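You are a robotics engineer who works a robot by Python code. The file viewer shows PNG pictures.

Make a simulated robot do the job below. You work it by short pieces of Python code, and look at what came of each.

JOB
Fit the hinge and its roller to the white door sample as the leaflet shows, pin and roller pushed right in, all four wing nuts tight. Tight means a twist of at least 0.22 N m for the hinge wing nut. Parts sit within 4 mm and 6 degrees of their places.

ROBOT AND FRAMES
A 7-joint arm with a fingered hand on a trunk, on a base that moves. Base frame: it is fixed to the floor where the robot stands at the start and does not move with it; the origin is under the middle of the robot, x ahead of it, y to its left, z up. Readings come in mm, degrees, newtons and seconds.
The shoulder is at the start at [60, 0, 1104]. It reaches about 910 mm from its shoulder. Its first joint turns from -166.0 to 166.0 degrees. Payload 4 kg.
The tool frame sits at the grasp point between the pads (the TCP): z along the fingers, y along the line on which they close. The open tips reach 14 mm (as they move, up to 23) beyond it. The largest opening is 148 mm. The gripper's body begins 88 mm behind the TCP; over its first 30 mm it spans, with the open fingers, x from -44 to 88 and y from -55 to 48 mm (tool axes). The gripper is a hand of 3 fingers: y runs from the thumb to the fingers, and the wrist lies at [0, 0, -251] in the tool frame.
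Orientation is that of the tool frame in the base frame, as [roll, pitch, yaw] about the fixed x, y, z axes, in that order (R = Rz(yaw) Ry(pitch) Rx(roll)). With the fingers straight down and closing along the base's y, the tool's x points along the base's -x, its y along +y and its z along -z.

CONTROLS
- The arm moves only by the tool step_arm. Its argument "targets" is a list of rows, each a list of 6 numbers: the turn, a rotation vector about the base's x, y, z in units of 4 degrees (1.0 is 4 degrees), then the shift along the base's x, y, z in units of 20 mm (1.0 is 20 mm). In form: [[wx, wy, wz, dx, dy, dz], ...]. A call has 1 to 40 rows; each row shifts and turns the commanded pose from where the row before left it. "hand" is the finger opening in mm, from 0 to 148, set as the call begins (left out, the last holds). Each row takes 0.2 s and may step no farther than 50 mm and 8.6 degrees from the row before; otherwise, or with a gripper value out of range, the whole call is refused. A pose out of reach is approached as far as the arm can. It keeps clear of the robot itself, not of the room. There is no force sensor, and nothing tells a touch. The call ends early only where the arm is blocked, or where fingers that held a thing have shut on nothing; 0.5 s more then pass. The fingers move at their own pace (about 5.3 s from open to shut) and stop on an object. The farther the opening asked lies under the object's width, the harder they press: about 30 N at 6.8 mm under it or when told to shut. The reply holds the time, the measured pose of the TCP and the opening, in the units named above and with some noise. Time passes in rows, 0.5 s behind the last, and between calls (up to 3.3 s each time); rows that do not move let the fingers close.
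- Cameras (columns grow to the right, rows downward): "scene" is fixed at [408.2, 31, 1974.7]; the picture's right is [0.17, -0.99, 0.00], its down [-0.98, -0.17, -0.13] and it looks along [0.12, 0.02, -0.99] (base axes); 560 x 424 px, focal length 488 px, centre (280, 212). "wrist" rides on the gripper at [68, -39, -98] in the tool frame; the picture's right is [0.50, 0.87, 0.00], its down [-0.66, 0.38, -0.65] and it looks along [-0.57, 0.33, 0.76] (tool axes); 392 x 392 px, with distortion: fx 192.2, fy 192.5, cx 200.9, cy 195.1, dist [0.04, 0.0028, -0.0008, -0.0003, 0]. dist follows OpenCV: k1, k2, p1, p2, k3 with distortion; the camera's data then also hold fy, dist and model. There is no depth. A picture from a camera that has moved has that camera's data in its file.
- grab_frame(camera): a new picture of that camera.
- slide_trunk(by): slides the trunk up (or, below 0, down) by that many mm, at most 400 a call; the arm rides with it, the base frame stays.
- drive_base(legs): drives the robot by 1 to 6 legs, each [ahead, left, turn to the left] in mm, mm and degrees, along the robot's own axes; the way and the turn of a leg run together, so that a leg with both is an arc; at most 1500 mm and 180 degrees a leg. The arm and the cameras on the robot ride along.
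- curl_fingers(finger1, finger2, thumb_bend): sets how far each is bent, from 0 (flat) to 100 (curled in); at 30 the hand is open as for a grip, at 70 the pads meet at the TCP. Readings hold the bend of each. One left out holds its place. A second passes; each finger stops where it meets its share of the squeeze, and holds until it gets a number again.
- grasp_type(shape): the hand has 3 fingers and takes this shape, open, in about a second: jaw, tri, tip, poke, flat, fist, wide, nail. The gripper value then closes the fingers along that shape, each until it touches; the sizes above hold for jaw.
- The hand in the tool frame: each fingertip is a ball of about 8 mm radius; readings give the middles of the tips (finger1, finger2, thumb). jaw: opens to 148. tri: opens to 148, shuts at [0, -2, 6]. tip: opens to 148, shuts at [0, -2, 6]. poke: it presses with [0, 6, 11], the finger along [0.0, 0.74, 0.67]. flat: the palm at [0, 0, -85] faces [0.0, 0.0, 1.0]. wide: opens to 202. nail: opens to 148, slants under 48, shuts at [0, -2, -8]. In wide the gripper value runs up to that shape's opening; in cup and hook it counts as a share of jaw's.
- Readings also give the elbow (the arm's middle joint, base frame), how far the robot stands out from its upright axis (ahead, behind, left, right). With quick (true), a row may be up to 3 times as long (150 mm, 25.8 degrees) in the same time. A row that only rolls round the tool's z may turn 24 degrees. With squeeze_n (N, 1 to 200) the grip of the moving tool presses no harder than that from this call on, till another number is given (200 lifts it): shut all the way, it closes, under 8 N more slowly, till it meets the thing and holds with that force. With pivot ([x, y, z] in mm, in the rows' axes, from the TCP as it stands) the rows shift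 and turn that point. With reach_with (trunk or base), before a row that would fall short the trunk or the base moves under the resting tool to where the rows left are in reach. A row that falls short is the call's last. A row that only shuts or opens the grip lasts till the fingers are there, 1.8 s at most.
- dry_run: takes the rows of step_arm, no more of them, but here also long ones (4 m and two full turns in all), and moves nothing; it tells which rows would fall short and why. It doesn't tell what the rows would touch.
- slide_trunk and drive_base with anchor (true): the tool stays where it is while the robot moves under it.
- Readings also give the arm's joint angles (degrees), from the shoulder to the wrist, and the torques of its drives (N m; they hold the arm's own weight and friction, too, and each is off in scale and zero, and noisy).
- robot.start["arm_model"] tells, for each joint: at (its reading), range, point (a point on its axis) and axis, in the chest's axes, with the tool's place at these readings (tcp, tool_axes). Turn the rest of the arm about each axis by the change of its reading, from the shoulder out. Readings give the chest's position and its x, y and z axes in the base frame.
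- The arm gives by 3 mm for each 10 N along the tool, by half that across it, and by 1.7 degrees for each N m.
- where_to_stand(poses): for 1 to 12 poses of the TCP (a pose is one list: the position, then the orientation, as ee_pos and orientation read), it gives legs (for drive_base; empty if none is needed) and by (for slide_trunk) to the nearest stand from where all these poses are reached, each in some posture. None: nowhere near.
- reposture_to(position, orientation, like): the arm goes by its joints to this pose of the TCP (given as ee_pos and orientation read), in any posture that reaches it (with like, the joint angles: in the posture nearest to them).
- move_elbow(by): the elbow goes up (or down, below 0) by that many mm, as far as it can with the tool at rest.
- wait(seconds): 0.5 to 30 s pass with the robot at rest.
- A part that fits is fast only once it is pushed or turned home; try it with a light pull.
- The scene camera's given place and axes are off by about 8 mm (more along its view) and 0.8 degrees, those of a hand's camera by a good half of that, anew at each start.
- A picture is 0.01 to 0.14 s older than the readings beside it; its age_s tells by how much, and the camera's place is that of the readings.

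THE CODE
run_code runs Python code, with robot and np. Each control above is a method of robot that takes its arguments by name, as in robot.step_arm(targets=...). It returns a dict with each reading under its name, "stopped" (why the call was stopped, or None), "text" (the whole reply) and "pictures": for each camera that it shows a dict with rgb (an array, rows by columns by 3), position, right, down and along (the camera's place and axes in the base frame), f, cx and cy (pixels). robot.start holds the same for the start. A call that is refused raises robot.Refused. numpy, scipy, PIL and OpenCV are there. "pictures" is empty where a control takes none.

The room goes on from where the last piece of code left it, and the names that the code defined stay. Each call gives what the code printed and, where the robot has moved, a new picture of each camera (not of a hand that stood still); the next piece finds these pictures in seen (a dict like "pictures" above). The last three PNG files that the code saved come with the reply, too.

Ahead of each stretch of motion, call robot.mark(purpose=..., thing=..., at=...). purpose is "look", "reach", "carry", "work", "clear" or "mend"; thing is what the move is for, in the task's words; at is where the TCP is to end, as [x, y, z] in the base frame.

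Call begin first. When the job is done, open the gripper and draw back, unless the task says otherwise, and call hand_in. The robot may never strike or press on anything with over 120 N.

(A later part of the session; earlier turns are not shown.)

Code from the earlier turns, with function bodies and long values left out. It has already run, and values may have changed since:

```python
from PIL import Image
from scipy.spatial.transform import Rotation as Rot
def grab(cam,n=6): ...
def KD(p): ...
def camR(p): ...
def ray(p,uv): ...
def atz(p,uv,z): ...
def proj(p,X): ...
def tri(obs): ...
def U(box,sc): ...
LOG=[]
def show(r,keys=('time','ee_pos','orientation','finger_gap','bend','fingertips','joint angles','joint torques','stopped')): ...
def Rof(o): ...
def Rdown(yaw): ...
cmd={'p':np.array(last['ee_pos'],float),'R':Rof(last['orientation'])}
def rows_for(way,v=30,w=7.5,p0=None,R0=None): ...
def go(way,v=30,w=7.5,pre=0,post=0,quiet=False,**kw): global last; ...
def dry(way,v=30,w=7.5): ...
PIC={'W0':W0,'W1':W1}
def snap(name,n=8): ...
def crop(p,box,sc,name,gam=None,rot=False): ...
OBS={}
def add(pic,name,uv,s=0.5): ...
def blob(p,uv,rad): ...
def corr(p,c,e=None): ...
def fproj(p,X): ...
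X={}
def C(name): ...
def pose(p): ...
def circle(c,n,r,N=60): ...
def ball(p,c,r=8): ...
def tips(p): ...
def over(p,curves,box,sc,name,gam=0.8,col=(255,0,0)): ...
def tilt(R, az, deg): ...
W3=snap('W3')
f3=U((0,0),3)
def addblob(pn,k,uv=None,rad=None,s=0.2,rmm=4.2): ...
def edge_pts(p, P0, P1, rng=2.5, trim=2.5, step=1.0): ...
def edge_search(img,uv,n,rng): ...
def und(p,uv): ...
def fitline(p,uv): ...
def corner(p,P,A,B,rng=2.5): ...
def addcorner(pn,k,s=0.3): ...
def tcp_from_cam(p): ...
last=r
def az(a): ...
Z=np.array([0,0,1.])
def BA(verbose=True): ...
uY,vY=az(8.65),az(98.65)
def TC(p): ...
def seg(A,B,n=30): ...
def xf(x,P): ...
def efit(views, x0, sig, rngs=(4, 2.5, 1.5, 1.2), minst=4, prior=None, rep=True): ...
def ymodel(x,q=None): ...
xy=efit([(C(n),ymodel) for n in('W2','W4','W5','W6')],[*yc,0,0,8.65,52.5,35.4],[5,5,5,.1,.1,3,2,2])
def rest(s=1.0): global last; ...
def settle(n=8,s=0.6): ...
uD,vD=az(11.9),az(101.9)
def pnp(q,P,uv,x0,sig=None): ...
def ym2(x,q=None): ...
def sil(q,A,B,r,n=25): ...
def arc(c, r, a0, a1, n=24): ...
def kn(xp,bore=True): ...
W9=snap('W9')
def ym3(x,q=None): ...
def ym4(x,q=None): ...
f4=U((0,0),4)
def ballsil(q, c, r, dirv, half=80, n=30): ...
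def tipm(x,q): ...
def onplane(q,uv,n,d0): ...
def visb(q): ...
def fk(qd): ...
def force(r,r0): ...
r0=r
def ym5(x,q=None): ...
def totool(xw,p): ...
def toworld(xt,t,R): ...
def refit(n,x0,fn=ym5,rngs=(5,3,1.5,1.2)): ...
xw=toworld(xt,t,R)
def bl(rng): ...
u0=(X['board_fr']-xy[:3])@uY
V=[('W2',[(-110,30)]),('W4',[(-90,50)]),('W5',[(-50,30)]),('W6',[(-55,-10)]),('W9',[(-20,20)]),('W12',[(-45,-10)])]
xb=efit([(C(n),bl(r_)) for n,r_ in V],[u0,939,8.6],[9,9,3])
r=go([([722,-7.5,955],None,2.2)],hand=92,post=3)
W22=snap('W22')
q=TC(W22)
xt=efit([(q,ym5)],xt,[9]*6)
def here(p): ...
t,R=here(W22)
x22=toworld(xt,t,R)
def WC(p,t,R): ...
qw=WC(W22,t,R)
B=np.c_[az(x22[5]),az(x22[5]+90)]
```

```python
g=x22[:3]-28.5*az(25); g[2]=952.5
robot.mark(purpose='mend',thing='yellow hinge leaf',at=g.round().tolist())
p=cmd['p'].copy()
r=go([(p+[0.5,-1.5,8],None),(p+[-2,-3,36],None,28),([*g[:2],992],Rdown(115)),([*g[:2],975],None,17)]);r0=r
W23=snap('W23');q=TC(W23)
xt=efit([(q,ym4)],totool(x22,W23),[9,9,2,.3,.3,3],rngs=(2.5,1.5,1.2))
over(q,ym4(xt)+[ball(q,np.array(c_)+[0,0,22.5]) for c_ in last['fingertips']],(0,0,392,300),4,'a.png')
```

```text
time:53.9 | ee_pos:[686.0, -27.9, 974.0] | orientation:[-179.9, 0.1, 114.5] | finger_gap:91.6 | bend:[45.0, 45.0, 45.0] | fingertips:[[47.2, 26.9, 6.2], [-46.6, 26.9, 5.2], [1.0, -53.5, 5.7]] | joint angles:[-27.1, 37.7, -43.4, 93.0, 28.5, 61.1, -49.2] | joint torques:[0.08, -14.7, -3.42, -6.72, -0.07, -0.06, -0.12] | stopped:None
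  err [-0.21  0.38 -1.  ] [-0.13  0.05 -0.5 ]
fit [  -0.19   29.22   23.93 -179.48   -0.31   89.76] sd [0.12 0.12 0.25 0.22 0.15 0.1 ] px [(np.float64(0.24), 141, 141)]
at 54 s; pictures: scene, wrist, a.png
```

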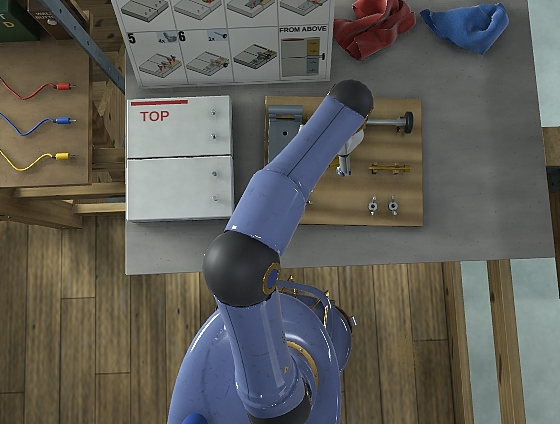

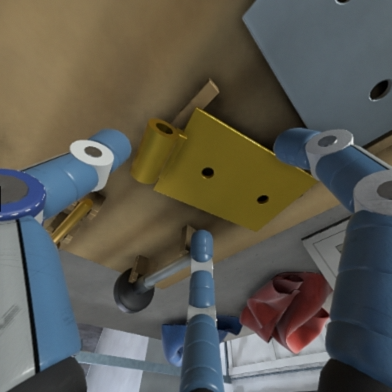

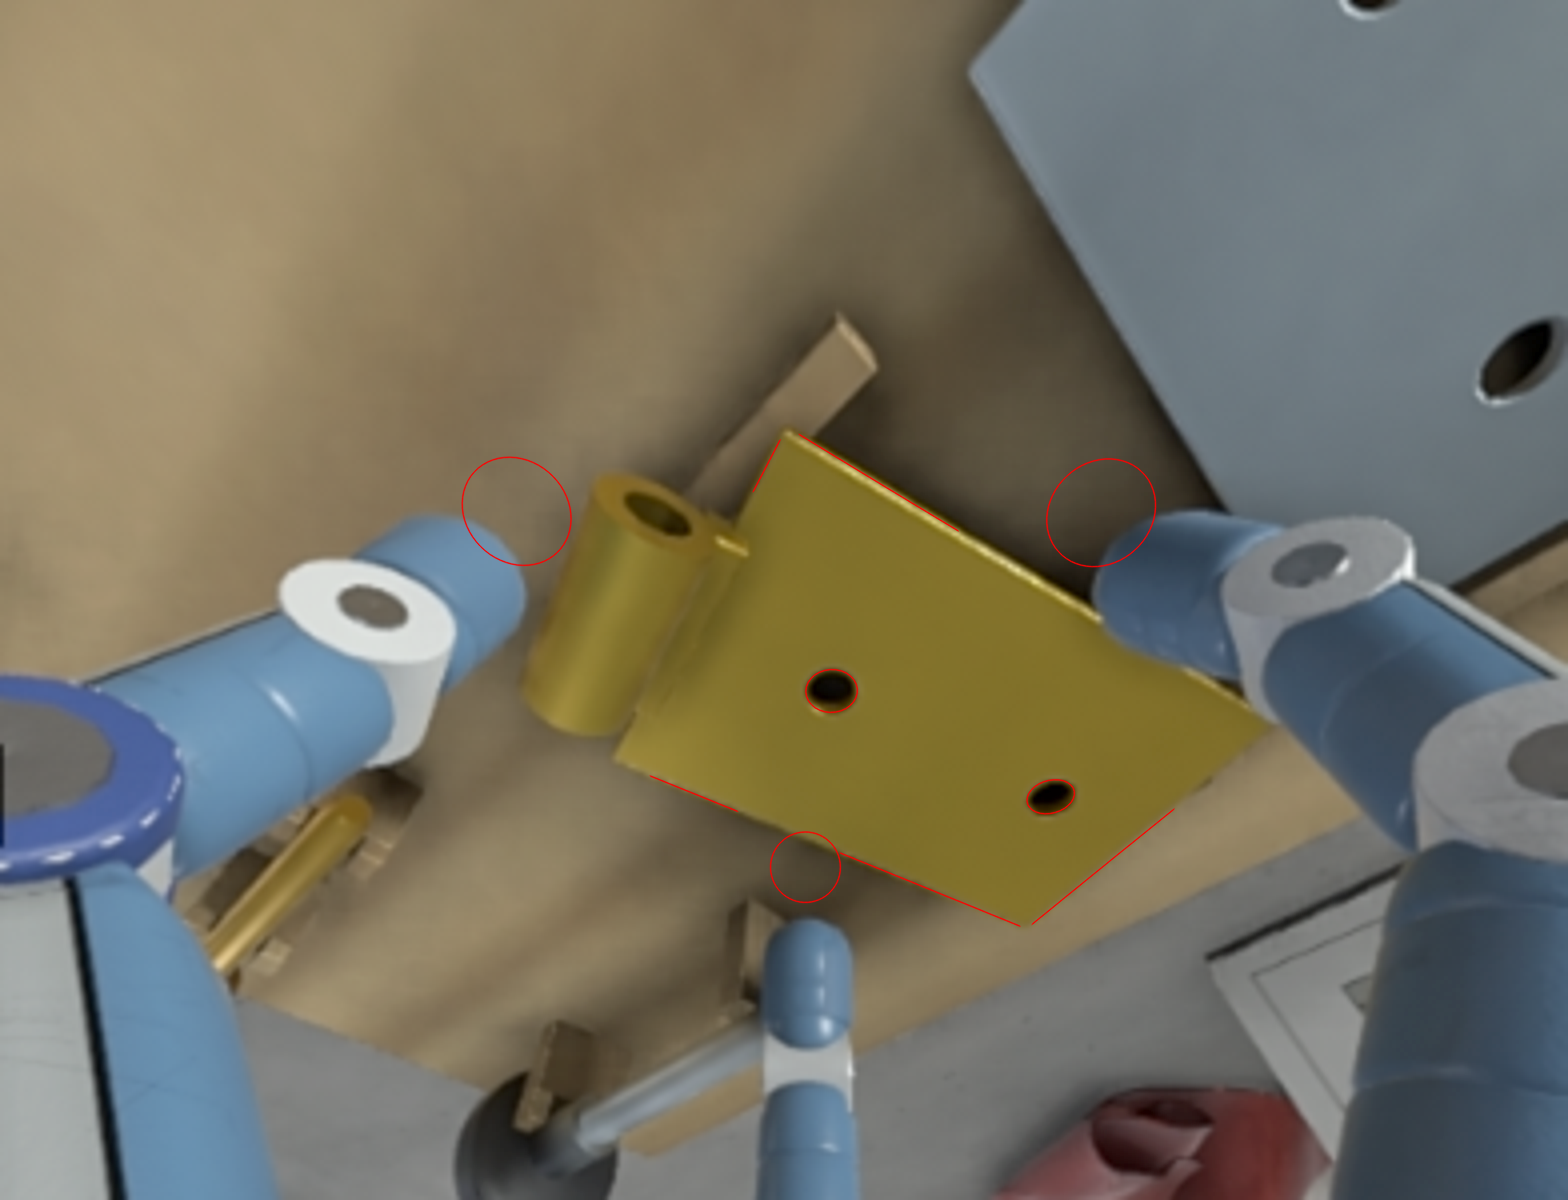

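```python
def curl(**kw):
    global last
    last=robot.curl_fingers(**kw);LOG.append(last);show(last);return last
robot.mark(purpose='reach',thing='yellow hinge leaf',at=g.round().tolist())
p=cmd['p']+0.7*az(25)
r=go([(p-14*Z,None,14),(p-23*Z,None,4.5)]);print(force(r,r0))
r=curl(finger1=55,finger2=55);print(force(r,r0))
settle(3);print(force(last,r0))
xt=refit('W24',xt+[0,-3,-21.5,0,0,0],ym4)
```

```text
time:55.1 | ee_pos:[686.6, -26.8, 953.0] | orientation:[179.8, 0.5, 114.6] | finger_gap:89.0 | bend:[45.0, 48.0, 45.0] | fingertips:[[47.2, 26.9, 6.2], [-42.5, 23.8, 6.0], [1.0, -53.5, 5.7]] | joint angles:[-27.6, 39.7, -43.6, 94.7, 30.9, 57.9, -50.7] | joint torques:[0.73, -13.98, -3.81, -7.72, 0.14, -0.99, -0.15] | stopped:None
  err [-0.25  1.18  1.  ] [-0.37 -0.39 -0.4 ]
[-3.8  0.9  2.1]
time:56.0 | ee_pos:[689.3, -27.5, 952.7] | orientation:[179.9, 0.0, 114.7] | finger_gap:70.3 | bend:[49.0, 50.0, 45.0] | fingertips:[[41.4, 20.3, 7.4], [-40.2, 19.9, 7.1], [1.0, -53.5, 5.7]] | joint angles:[-27.1, 39.9, -43.3, 94.1, 31.2, 58.5, -51.1] | joint torques:[1.35, -13.4, -3.64, -3.84, -0.67, 0.18, -0.12] | stopped:None
[2.2 2.1 4.4]
time:56.6 | ee_pos:[689.3, -27.5, 952.7] | finger_gap:70.3 | bend:[49.0, 50.0, 45.0] | fingertips:[[41.4, 20.3, 7.4], [-40.2, 19.9, 7.1], [1.0, -53.5, 5.7]]
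[2.5 1.8 4.2]
fit [   0.41   26.04    2.65 -179.38   -0.7    89.86] sd [0.12 0.12 0.24 0.24 0.13 0.1 ] px [(np.float64(0.28), 141, 141)]
at 57 s; pictures: scene, wrist, a.png
```

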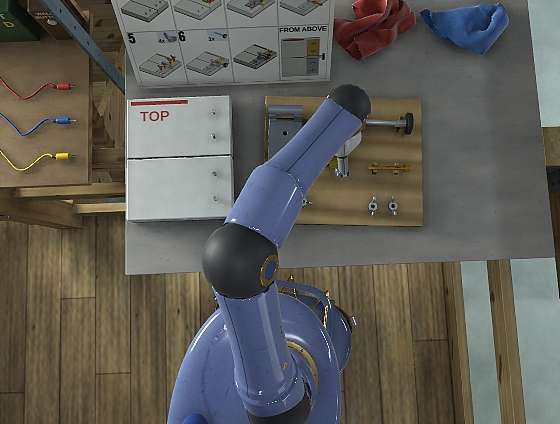

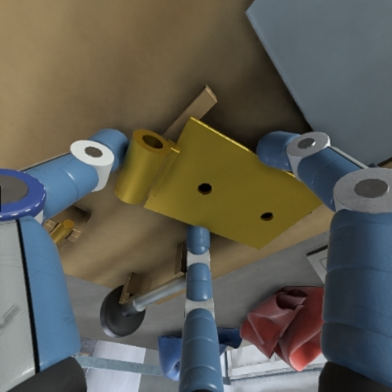

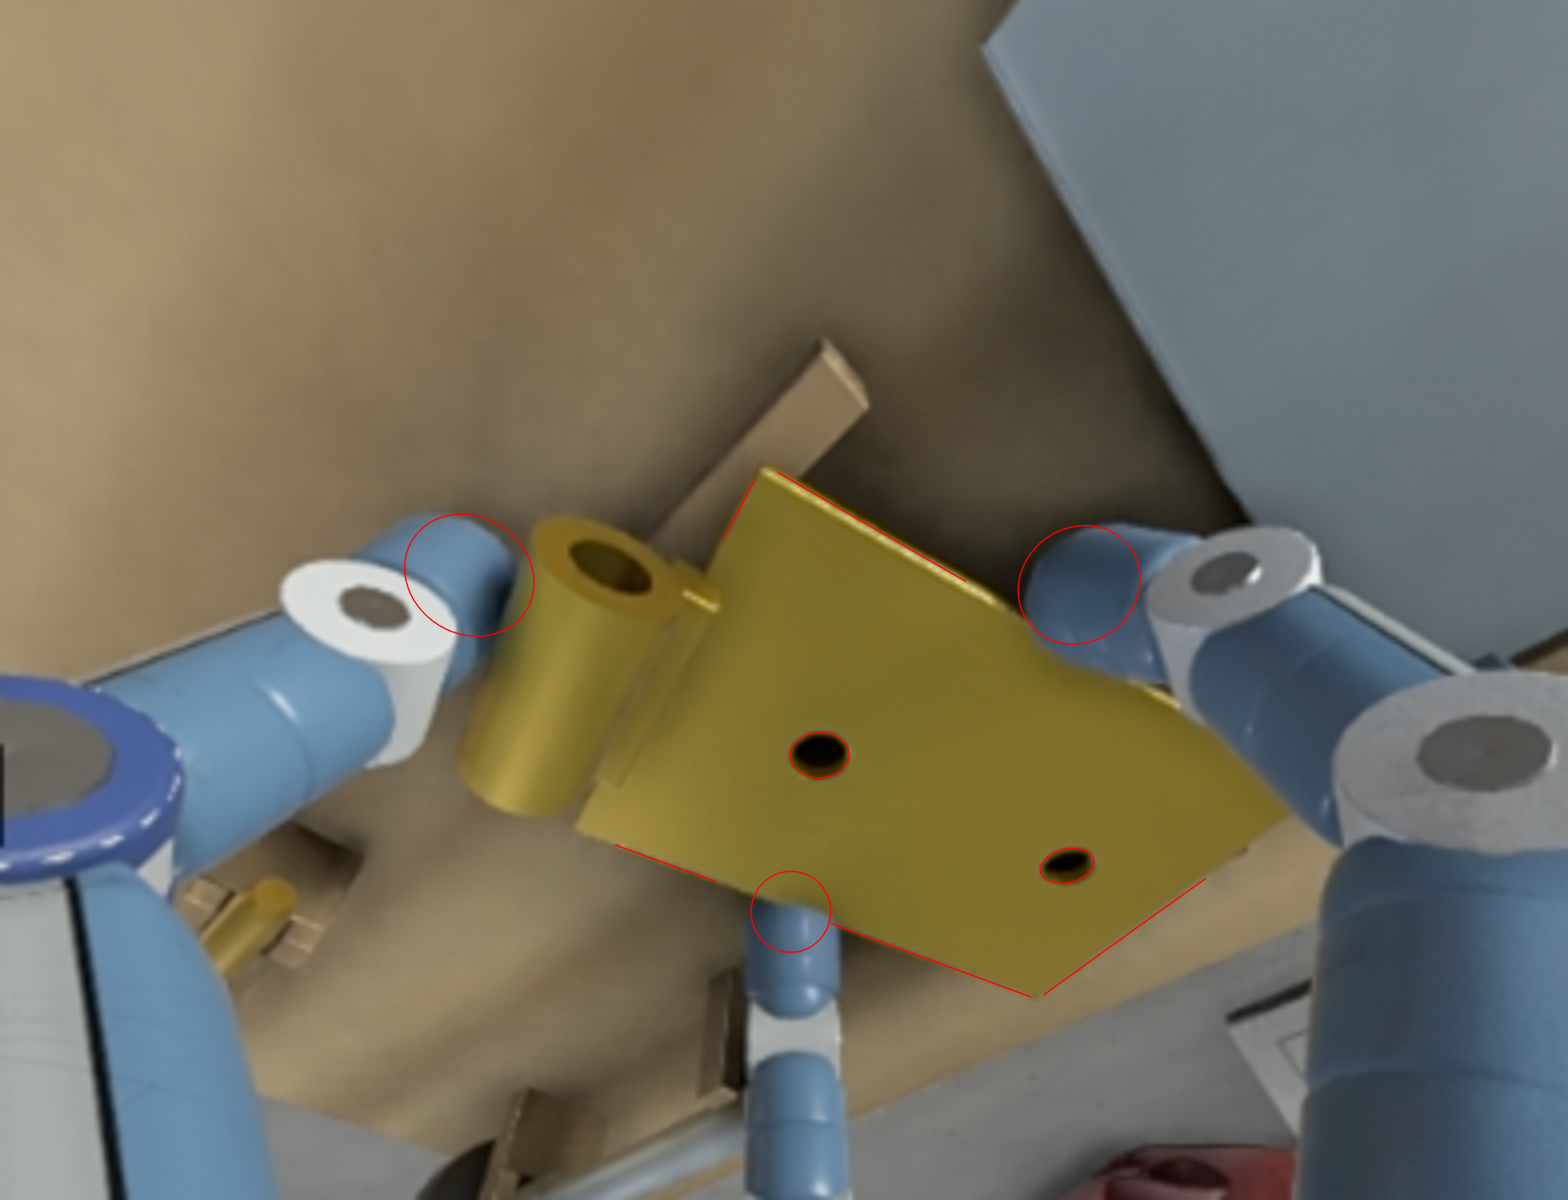

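```python
r=curl(finger1=61,finger2=61);print(force(r,r0))
xt=refit('W25',xt,ym4)
robot.mark(purpose='carry',thing='yellow hinge leaf',at=[662,221,983])
r=go([(cmd['p']+5*Z+2*az(25),None,2)]);print(force(r,r0))
xt=refit('W26',xt,ym4)
```

```text
time:57.5 | ee_pos:[688.5, -27.6, 954.0] | orientation:[179.7, 0.0, 114.8] | finger_gap:70.1 | bend:[49.0, 50.0, 45.0] | fingertips:[[41.7, 20.4, 7.8], [-40.5, 19.4, 7.9], [1.0, -53.5, 5.7]] | joint angles:[-27.1, 39.8, -43.3, 94.1, 31.2, 58.5, -51.1] | joint torques:[0.85, -12.04, -3.37, -3.09, -0.68, 0.41, -0.1] | stopped:None
[3.  1.8 6.5]
fit [   0.7    25.89    3.44 -179.27   -0.88   89.91] sd [0.12 0.12 0.24 0.24 0.13 0.1 ] px [(np.float64(0.25), 140, 141)]
time:58.5 | ee_pos:[689.2, -26.5, 955.3] | orientation:[-179.9, 0.1, 114.8] | finger_gap:69.3 | bend:[50.0, 50.0, 45.0] | fingertips:[[40.8, 19.4, 8.4], [-40.0, 18.1, 7.7], [0.0, -54.3, 6.8]] | joint angles:[-27.1, 39.9, -43.5, 93.4, 30.7, 59.3, -50.6] | joint torques:[0.17, -15.68, -4.2, -7.59, -0.12, 0.11, -0.05] | stopped:None
  err [ 0.54  0.64 -1.7 ] [-0.13  0.05 -0.2 ]
[ 0.7 -0.  -3.6]
fit [   0.77   24.2     4.5  -179.41   -0.88   89.66] sd [0.12 0.11 0.24 0.25 0.13 0.11] px [(np.float64(0.26), 140, 141)]
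at 59 s; pictures: scene, wrist, a.png
```

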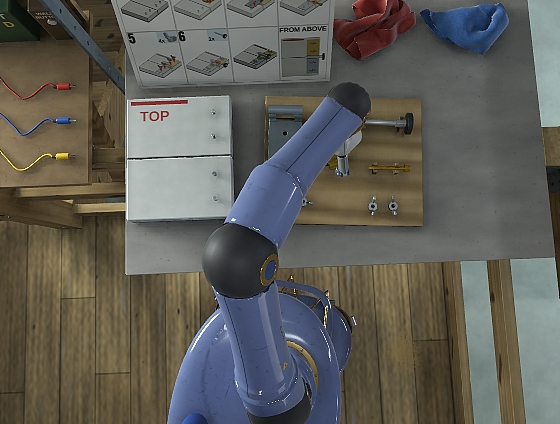

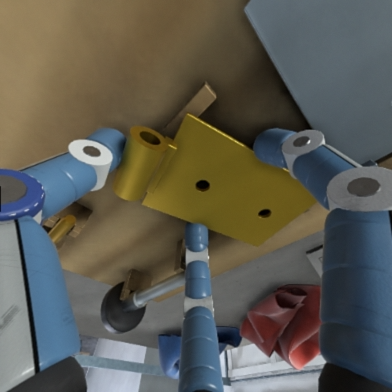

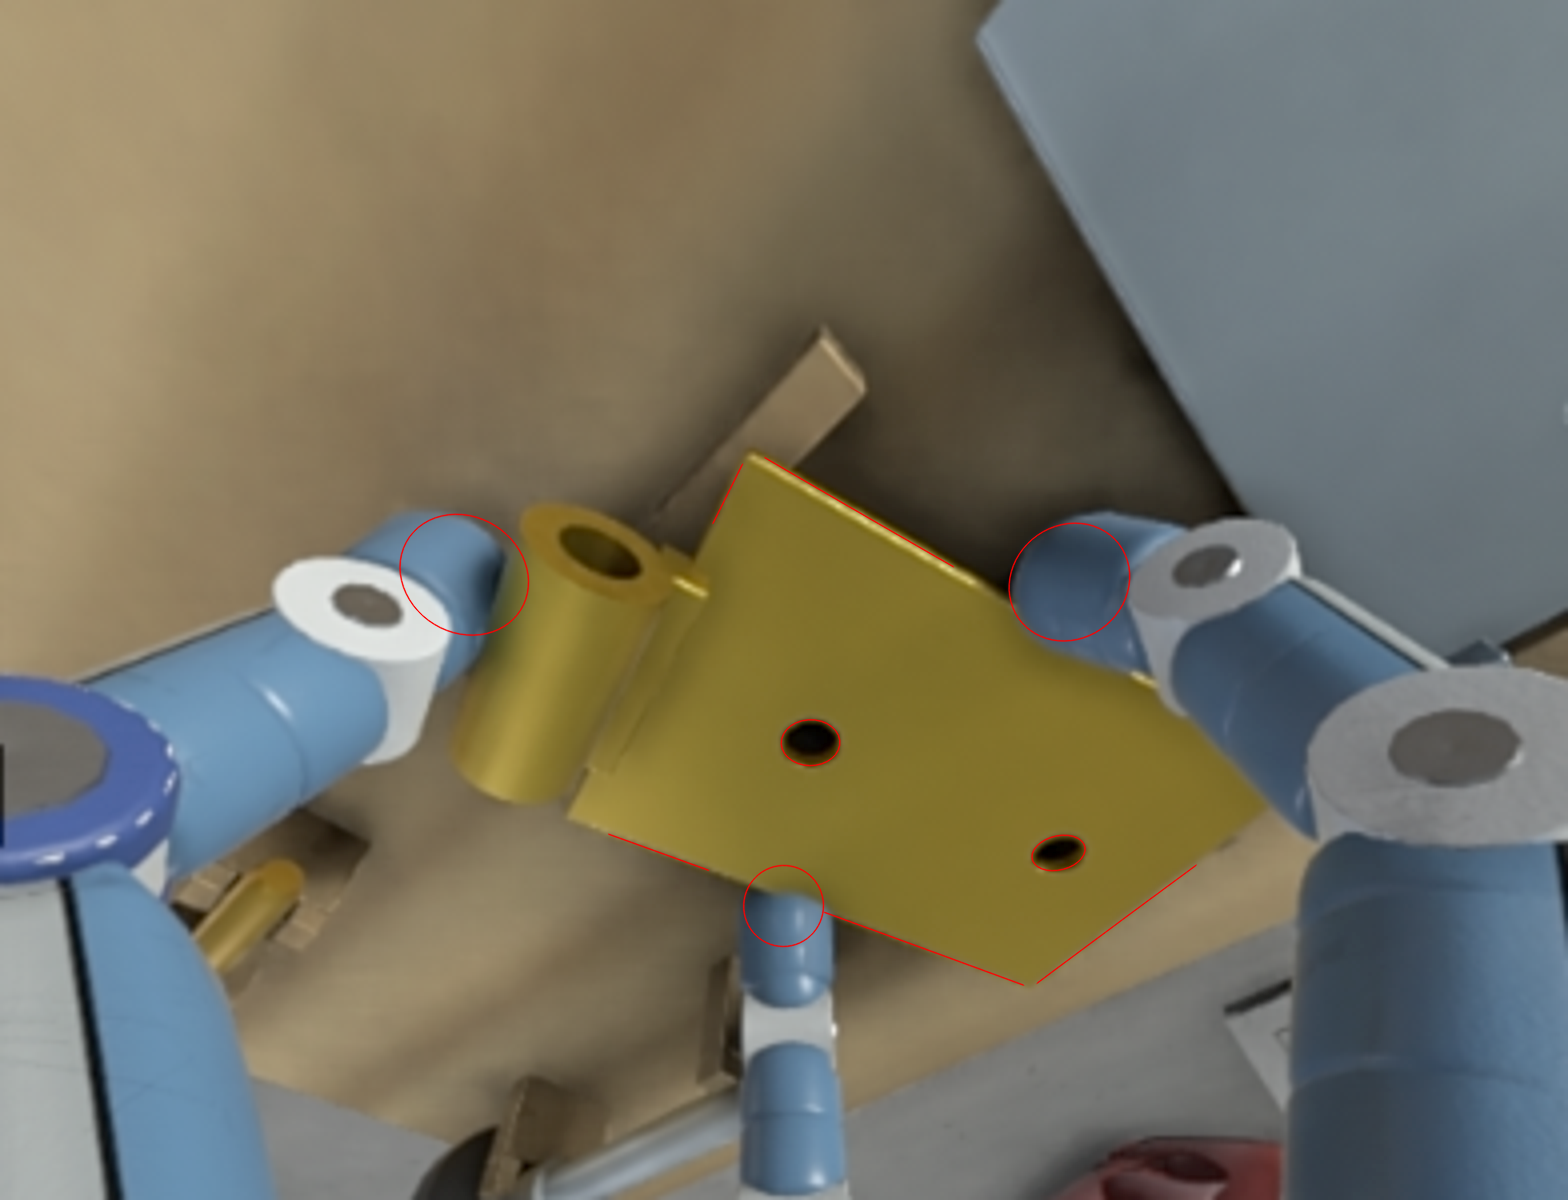

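```python
r=go([(cmd['p']+8*Z,None,2.7)]);print(force(r,r0))
xt=refit('W27',xt,ym4)
```

```text
time:59.6 | ee_pos:[687.6, -27.6, 964.9] | orientation:[-179.9, 0.1, 114.8] | finger_gap:69.3 | bend:[50.0, 50.0, 45.0] | fingertips:[[40.8, 19.4, 8.4], [-40.0, 18.1, 7.7], [0.0, -54.3, 6.8]] | joint angles:[-27.3, 39.1, -43.8, 92.9, 30.0, 60.4, -50.1] | joint torques:[0.35, -15.19, -3.53, -7.83, -0.11, 0.12, -0.07] | stopped:None
  err [-1.06 -0.46 -0.1 ] [-0.13  0.05 -0.2 ]
[ 0.7 -0.1 -2.8]
fit [   0.83   24.14    4.48 -179.4    -0.87   89.6 ] sd [0.12 0.12 0.26 0.27 0.14 0.12] px [(np.float64(0.25), 140, 141)]
at 60 s; pictures: scene, wrist, a.png
```

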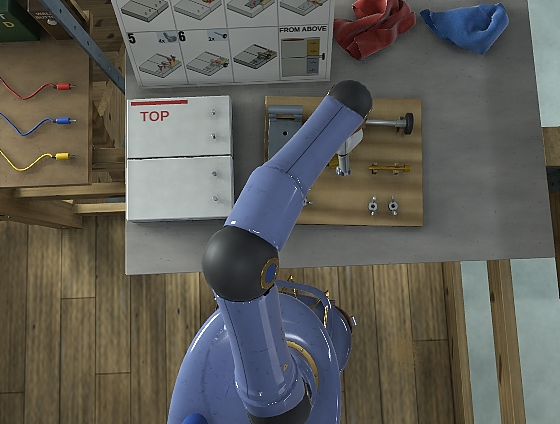

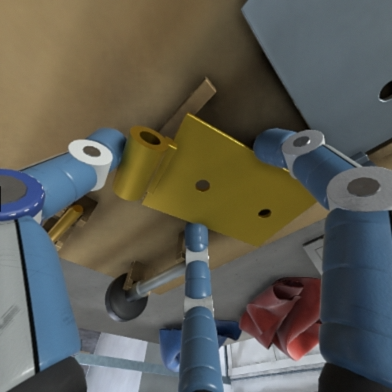

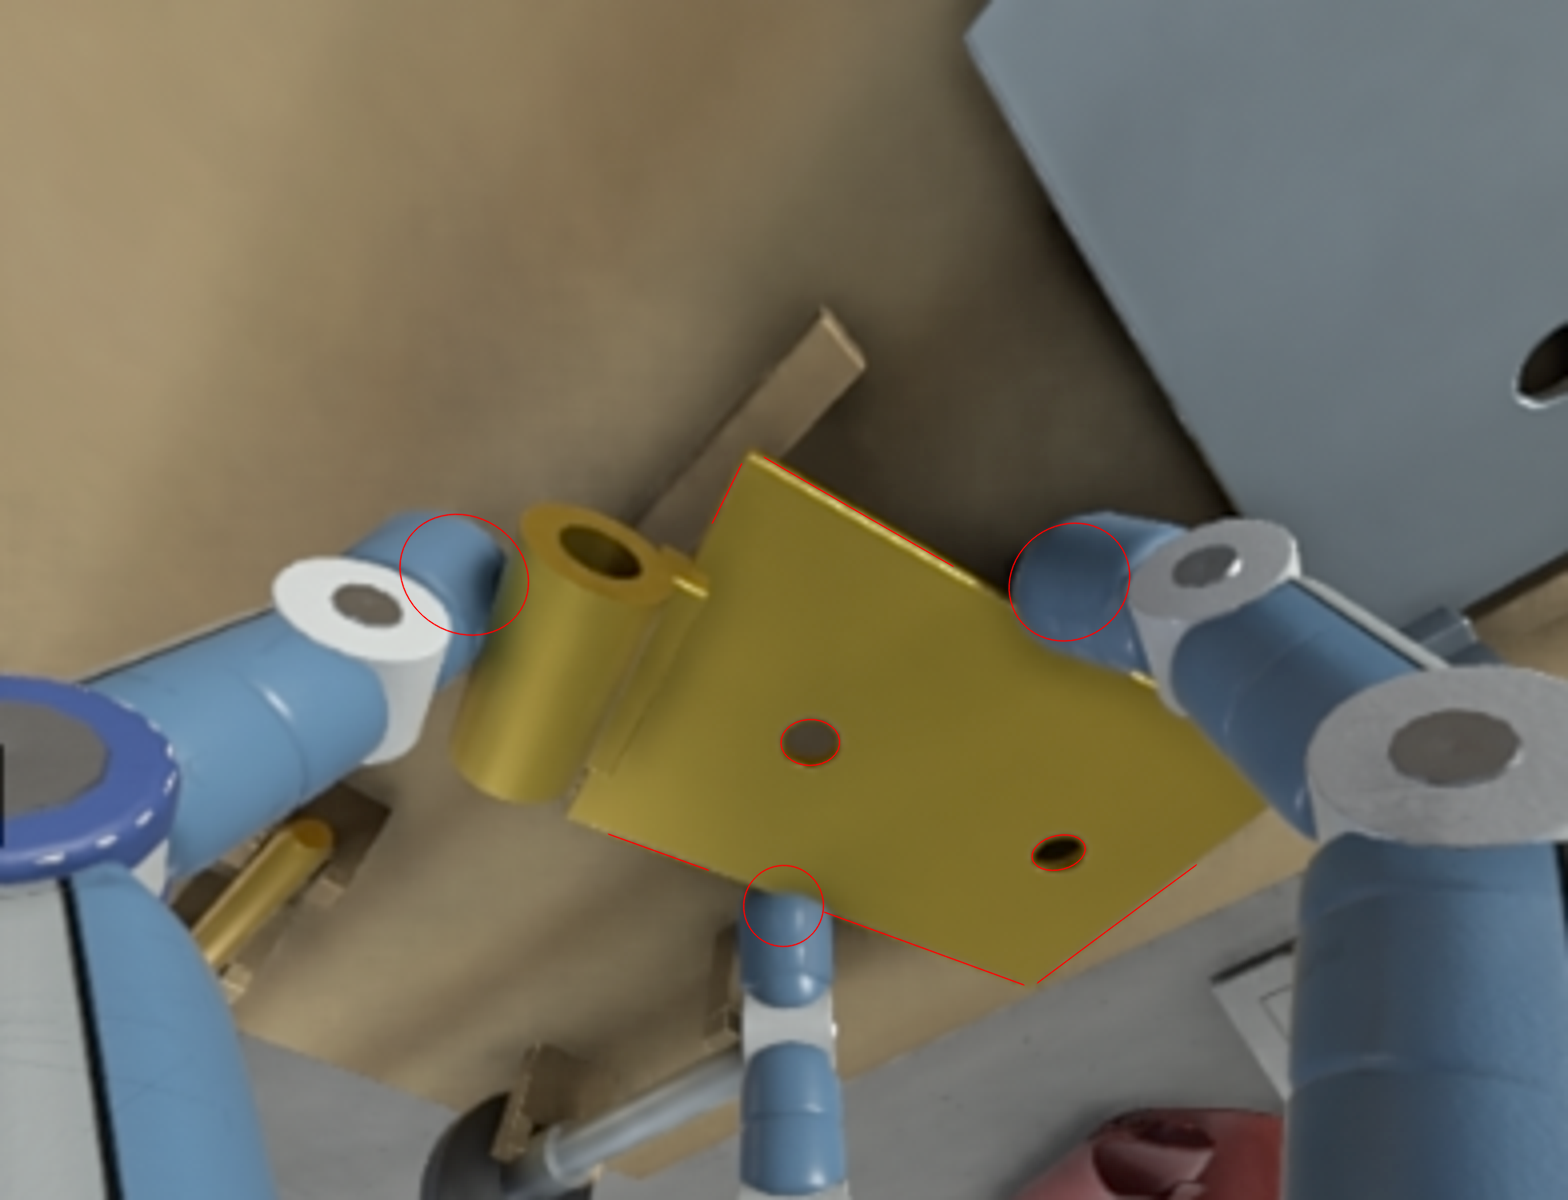

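```python
T0=np.array([661.8,220.9,0]);p=cmd['p'].copy()
r=go([(p+8*Z,None),(p+40*Z,None,16),(p+[-2,8,54],None),(p+[-3,26,58],Rdown(113.5)),(T0-86*vD+1020*Z,Rdown(102),20),(T0-76*vD+1016*Z,Rdown(101.5))],post=1)
xt=refit('W28',xt,ym4)
q=C('W28');over(q,[X[k] for k in('s1','s2','s3','s4')],(0,0,392,300),4,'a.png',1.3)
```

```text
time:62.7 | ee_pos:[676.9, 144.8, 1015.8] | orientation:[-179.9, 0.2, 101.3] | finger_gap:69.4 | bend:[50.0, 50.0, 45.0] | fingertips:[[40.8, 19.4, 8.4], [-40.0, 18.1, 7.7], [0.0, -54.3, 6.8]] | joint angles:[-49.0, 37.8, -48.2, 86.7, 29.1, 68.8, -15.3] | joint torques:[0.57, -16.11, -3.6, -7.53, 0.0, 0.02, -0.07] | stopped:None
  err [-0.57 -1.73 -0.2 ] [-0.22  0.06 -0.2 ]
fit [   0.65   24.17    4.98 -179.44   -0.68   89.78] sd [0.13 0.11 0.27 0.27 0.14 0.1 ] px [(np.float64(0.3), 134, 141)]
at 63 s; pictures: scene, wrist, a.png
```

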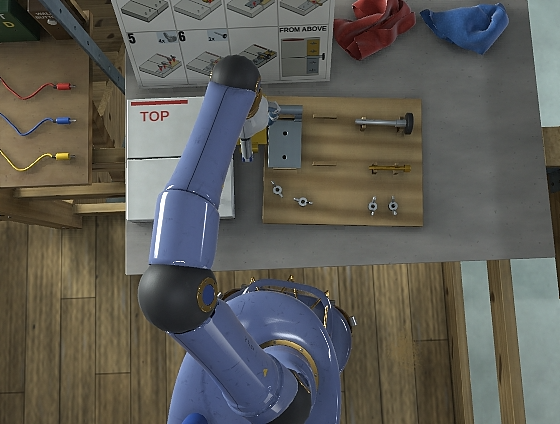

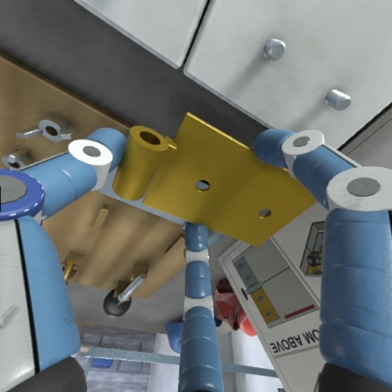

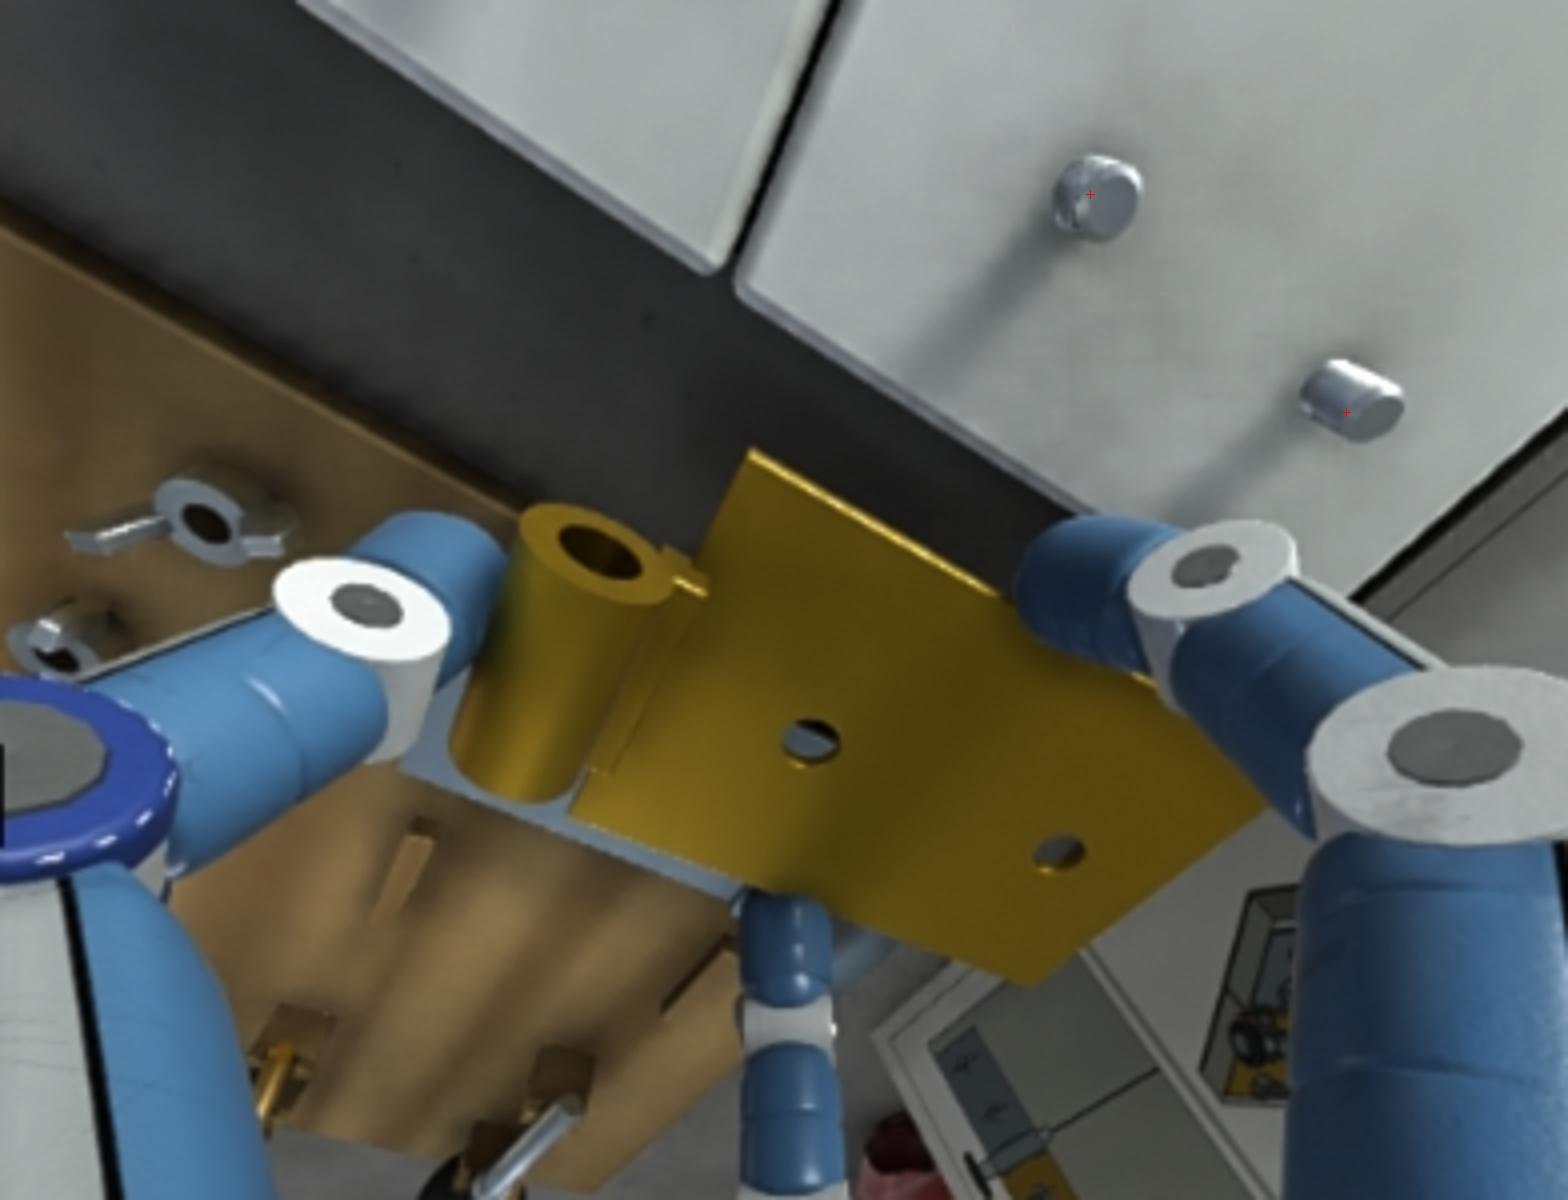

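```python
def stud_curves(q,P,zt,zb,r=4.0,ch=0.8,base=True):
    A=np.r_[P[:2],zb];B=np.r_[P[:2],zt-ch];d=q['position']-A;a0=np.degrees(np.arctan2(d[1],d[0]))
    def ar(z,rr,a,h,n=20):
        t=np.radians(np.linspace(a-h,a+h,n));return np.r_[P[:2],z]+rr*np.c_[np.cos(t),np.sin(t),0*t]
    out=sil(q,A+Z*1.5,B-Z*1.5,r,10)
    steep=np.hypot(d[0],d[1])<d[2]-(zt-zb)
    out.append(ar(zt-ch,r,a0+180,80) if steep else ar(zt,r-ch,a0+180,50))
    if base: out.append(ar(zb,r,a0,75))
    return out
def studm(us,base=True):
    return lambda x,q:[c_ for u in us for c_ in stud_curves(q,x[:2]+az(x[2])[:2]*u,x[3],x[4],x[5],base=base)]
q=C('W28')
A=tri([(q,f4(1108,200)),(C('W3'),f3(940,1127)),(C('S0'),OBS[('S0','s2')][0])]);B=tri([(q,f4(1372,412)),(C('W3'),f3(822,1168)),(C('S0'),OBS[('S0','s1')][0])]);print(A,B)
xs=efit([(q,studm([0,52]))],[*A[0][:2],11.9,A[0][2],969,4],[9,9,3,4,4,.2])
over(q,studm([0,52])(xs,q),(250,25,365,120),10,'a.png',1)
crop(W3,(250,345,330,392),12,'b.png')
```

```text
(array([663. , 222. , 982.5]), [1.8, 0.9, 0.9]) (array([713.5, 232.2, 983.7]), [1.8, 0.6, 1.4])
fit [664.4  222.09  12.32 985.21 971.29   4.07] sd [0.13 0.08 0.09 0.32 0.36 0.04] px [(np.float64(0.3), 112, 120)]
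at 63 s; pictures: a.png, b.png
```

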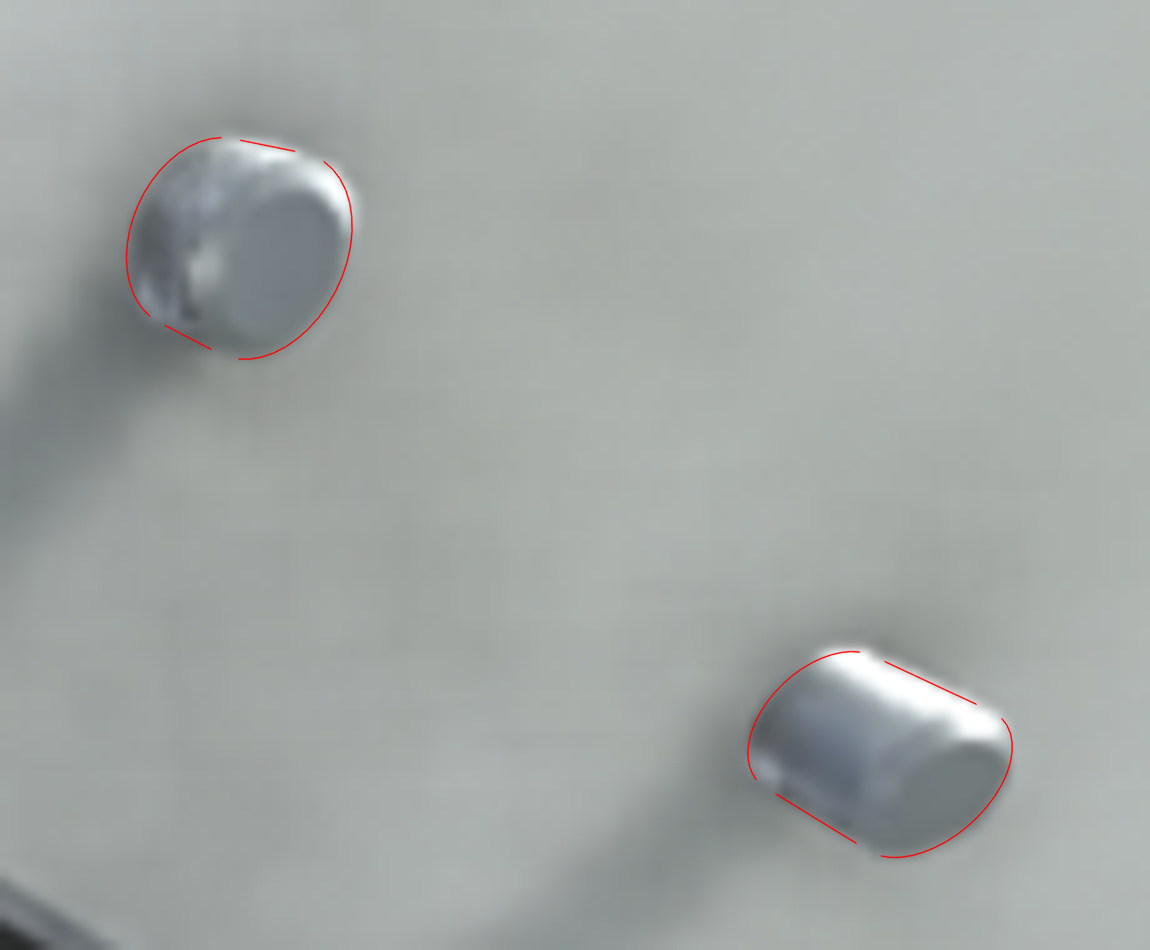

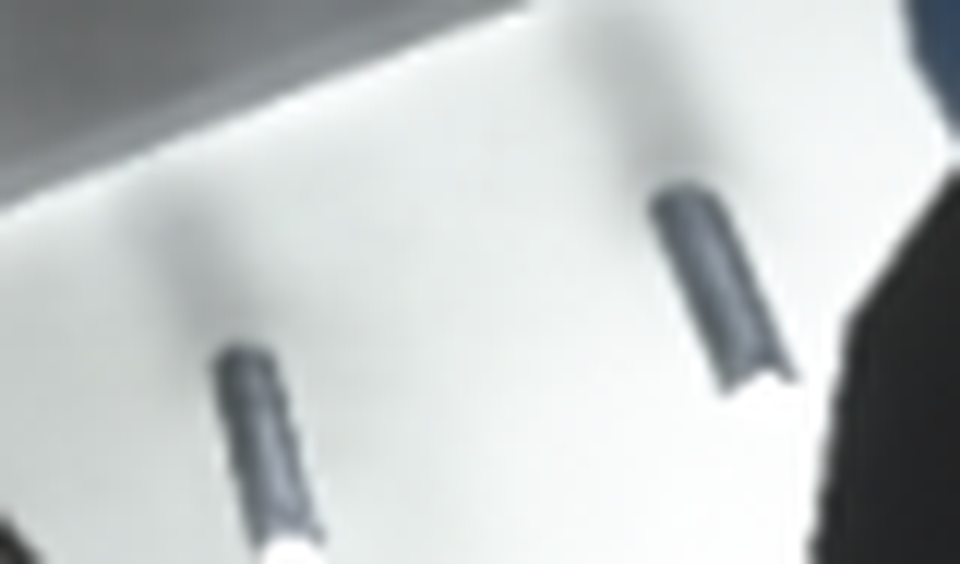

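```python
T0=np.array([663.5,221.5,0])
r=go([(T0-52*vD+1002*Z,Rdown(101.9),12)],post=1)
xt=refit('W29',xt,ym4)
q=C('W29');over(q,studm([0,52])(xs,q),(230,45,380,165),9,'a.png',1)
```

```text
time:63.9 | ee_pos:[674.1, 170.0, 1001.8] | orientation:[-179.9, 0.2, 101.8] | finger_gap:69.4 | bend:[50.0, 50.0, 45.0] | fingertips:[[40.8, 19.4, 8.4], [-40.0, 18.1, 7.7], [0.0, -54.3, 6.8]] | joint angles:[-50.7, 39.1, -46.9, 86.8, 29.7, 67.2, -13.4] | joint torques:[0.61, -16.09, -4.28, -7.66, -0.02, -0.02, -0.11] | stopped:None
  err [-0.12 -0.62 -0.2 ] [-0.22  0.06 -0.1 ]
fit [  -0.7    24.88    6.56 -179.75    0.11   88.98] sd [0.12 0.13 0.23 0.23 0.14 0.11] px [(np.float64(0.29), 134, 141)]
at 64 s; pictures: scene, wrist, a.png
```

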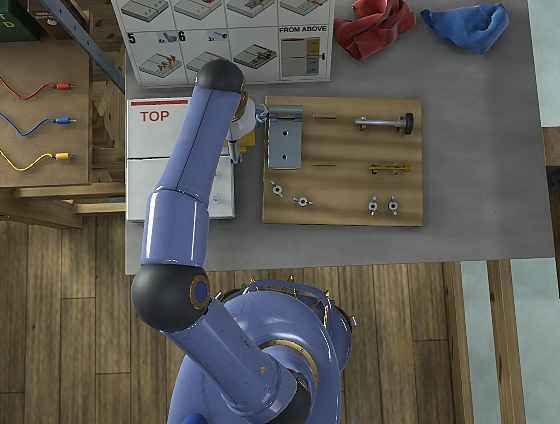

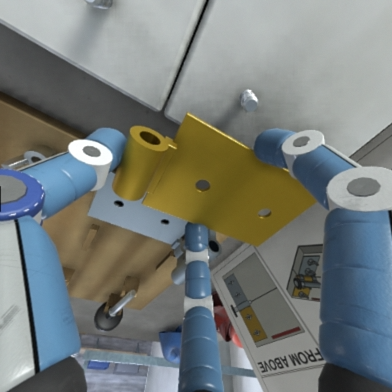

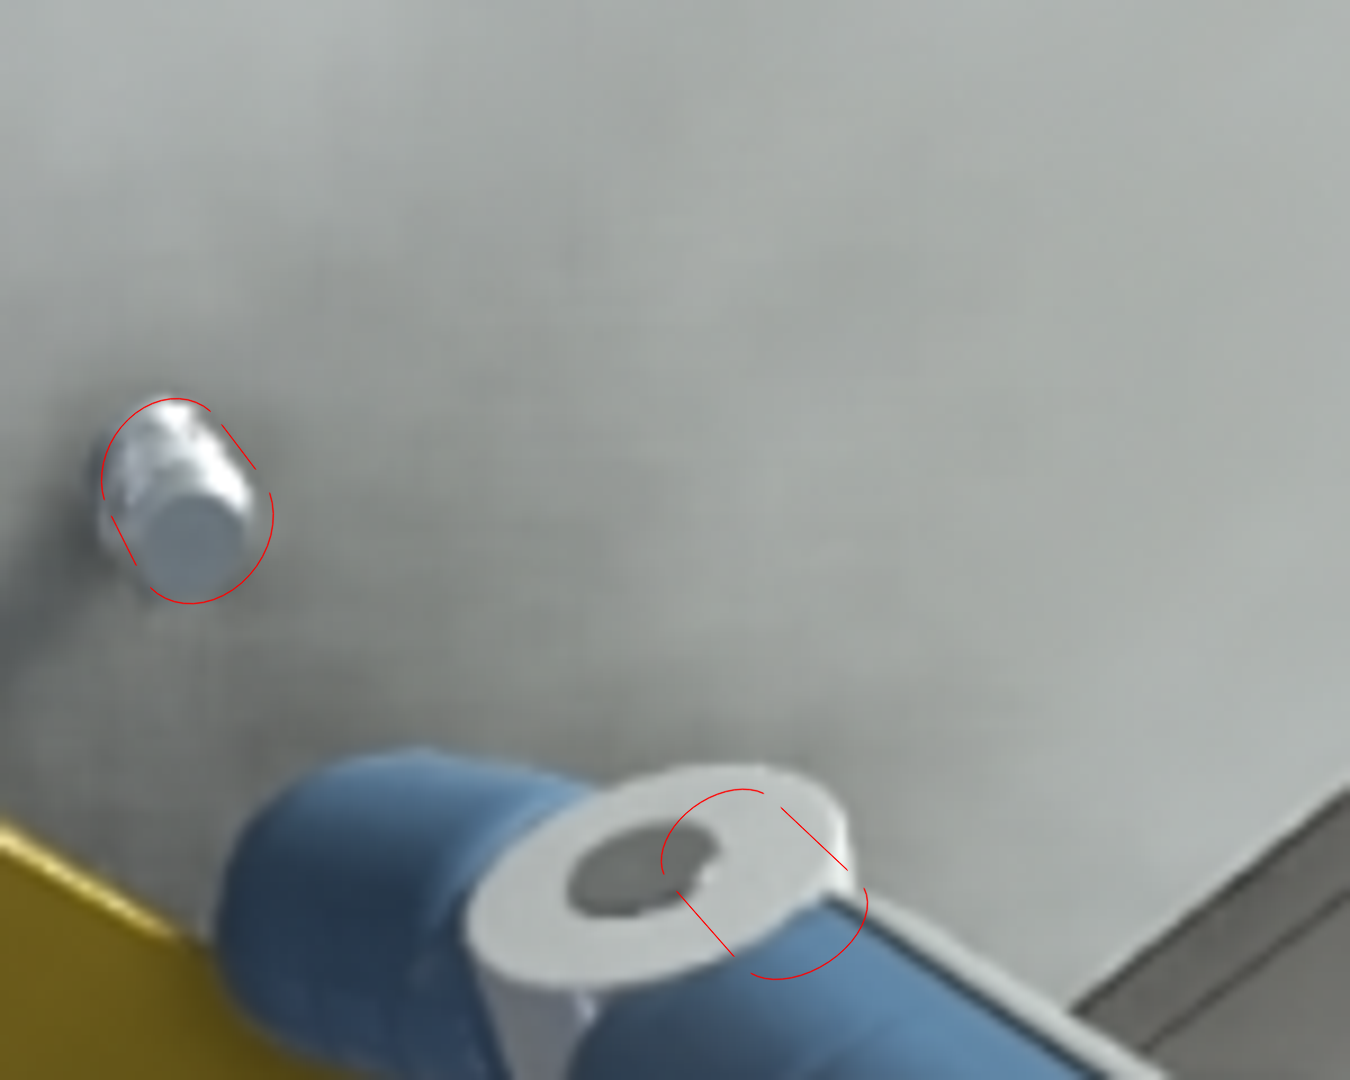

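```python
def here(p,w=(2,1,1)):
    t,R=tcp_from_cam(p);t2,R2=pose(p);c_=p['r'].get('cmd',(cmd['p'],))[0];return (w[0]*t+w[1]*t2+w[2]*c_)/sum(w),Rot.from_matrix([R,R2]).mean().as_matrix()
def HC(n): return WC(PIC[n],*here(PIC[n]))
o28={'s2':(277.5,50.7),'s1':(345.0,104.0)};o29={'s2':U((230,45),9)(194,546)}
print(tri([(HC('W28'),o28['s2']),(HC('W29'),o29['s2']),(C('W3'),U((250,345),12)(765,395))]),tri([(HC('W28'),o28['s1']),(C('W3'),U((250,345),12)(292,555))]))
for z in(985,986,987): 
    A,B=atz(HC('W28'),o28['s2'],z),atz(HC('W28'),o28['s1'],z);print(A,B,np.linalg.norm(B-A),np.degrees(np.arctan2(*(B-A)[[1,0]])),atz(HC('W29'),o29['s2'],z))
for n in('W28','W29'):print(tcp_from_cam(PIC[n])[0],pose(PIC[n])[0],PIC[n]['r']['cmd'][0])
xt=np.array([0.5,24.25,5.0,180.4,-0.5,89.65])
S2=(atz(HC('W28'),o28['s2'],986)+atz(HC('W29'),o29['s2'],986))/2; DA=12.1
def place(xt,Pm,Pw,rpy):  # tool pose that puts model point Pm at Pw with the part's orientation rpy
    R=Rof(rpy)@Rof(xt[3:6]).T; return np.array(Pw)-R@xf(xt,Pm),R
T,R=place(xt,[-23.6,0,0],S2+6*Z,[0,0,DA]);print(S2,T,Rot.from_matrix(R).as_euler('xyz',degrees=True))
r=go([(T+3*Z-5*vD,R,16),(T,R,3)],post=1)
W30=snap('W30');q=HC('W30')
SU=[52,0,-80,-132]
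def studs(S2,DA,r=2.9): return [circle(S2+az(DA)*u,Z,r) for u in SU]
over(q,studs(S2,DA),(40,60,300,240),6,'a.png',1)
crop(W30,(185,170,280,225),16,'b.png',0.8)
```

```text
(array([663.6, 221.3, 985. ]), [0.3, 0.8, 1.0]) (array([714.3, 232.5, 985.2]), [0.8, 0.8])
[663.83 221.51 985.  ] [715.42 232.82 985.  ] 52.820109880981455 12.36859490462027 [664.43 221.27 985.  ]
[663.54 221.37 986.  ] [714.72 232.59 986.  ] 52.39517764254231 12.368594904620263 [664.06 221.32 986.  ]
[663.26 221.22 987.  ] [714.02 232.36 987.  ] 51.97024540410315 12.368594904620227 [663.69 221.38 987.  ]
[ 679.12  147.36 1016.23] [ 676.9  144.8 1015.8] [ 677.47  146.53 1016.  ]
[ 673.95  170.39 1002.47] [ 674.1  170.  1001.8] [ 674.22  170.62 1002.  ]
[663.8  221.34 986.  ] [663.19 220.89 996.79] [179.5    0.4  101.75]
time:65.1 | ee_pos:[664.2, 220.5, 997.5] | orientation:[179.7, 0.8, 101.7] | finger_gap:69.4 | bend:[50.0, 50.0, 45.0] | fingertips:[[40.8, 19.4, 8.4], [-40.0, 18.1, 7.7], [0.0, -54.3, 6.8]] | joint angles:[-55.1, 40.5, -45.7, 84.7, 29.4, 67.0, -6.8] | joint torques:[0.3, -16.33, -3.93, -7.43, 0.01, 0.0, -0.11] | stopped:None
  err [ 1.01 -0.39  0.71] [-0.44  0.12 -0.05]
at 65 s; pictures: scene, wrist, a.png, b.png
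```

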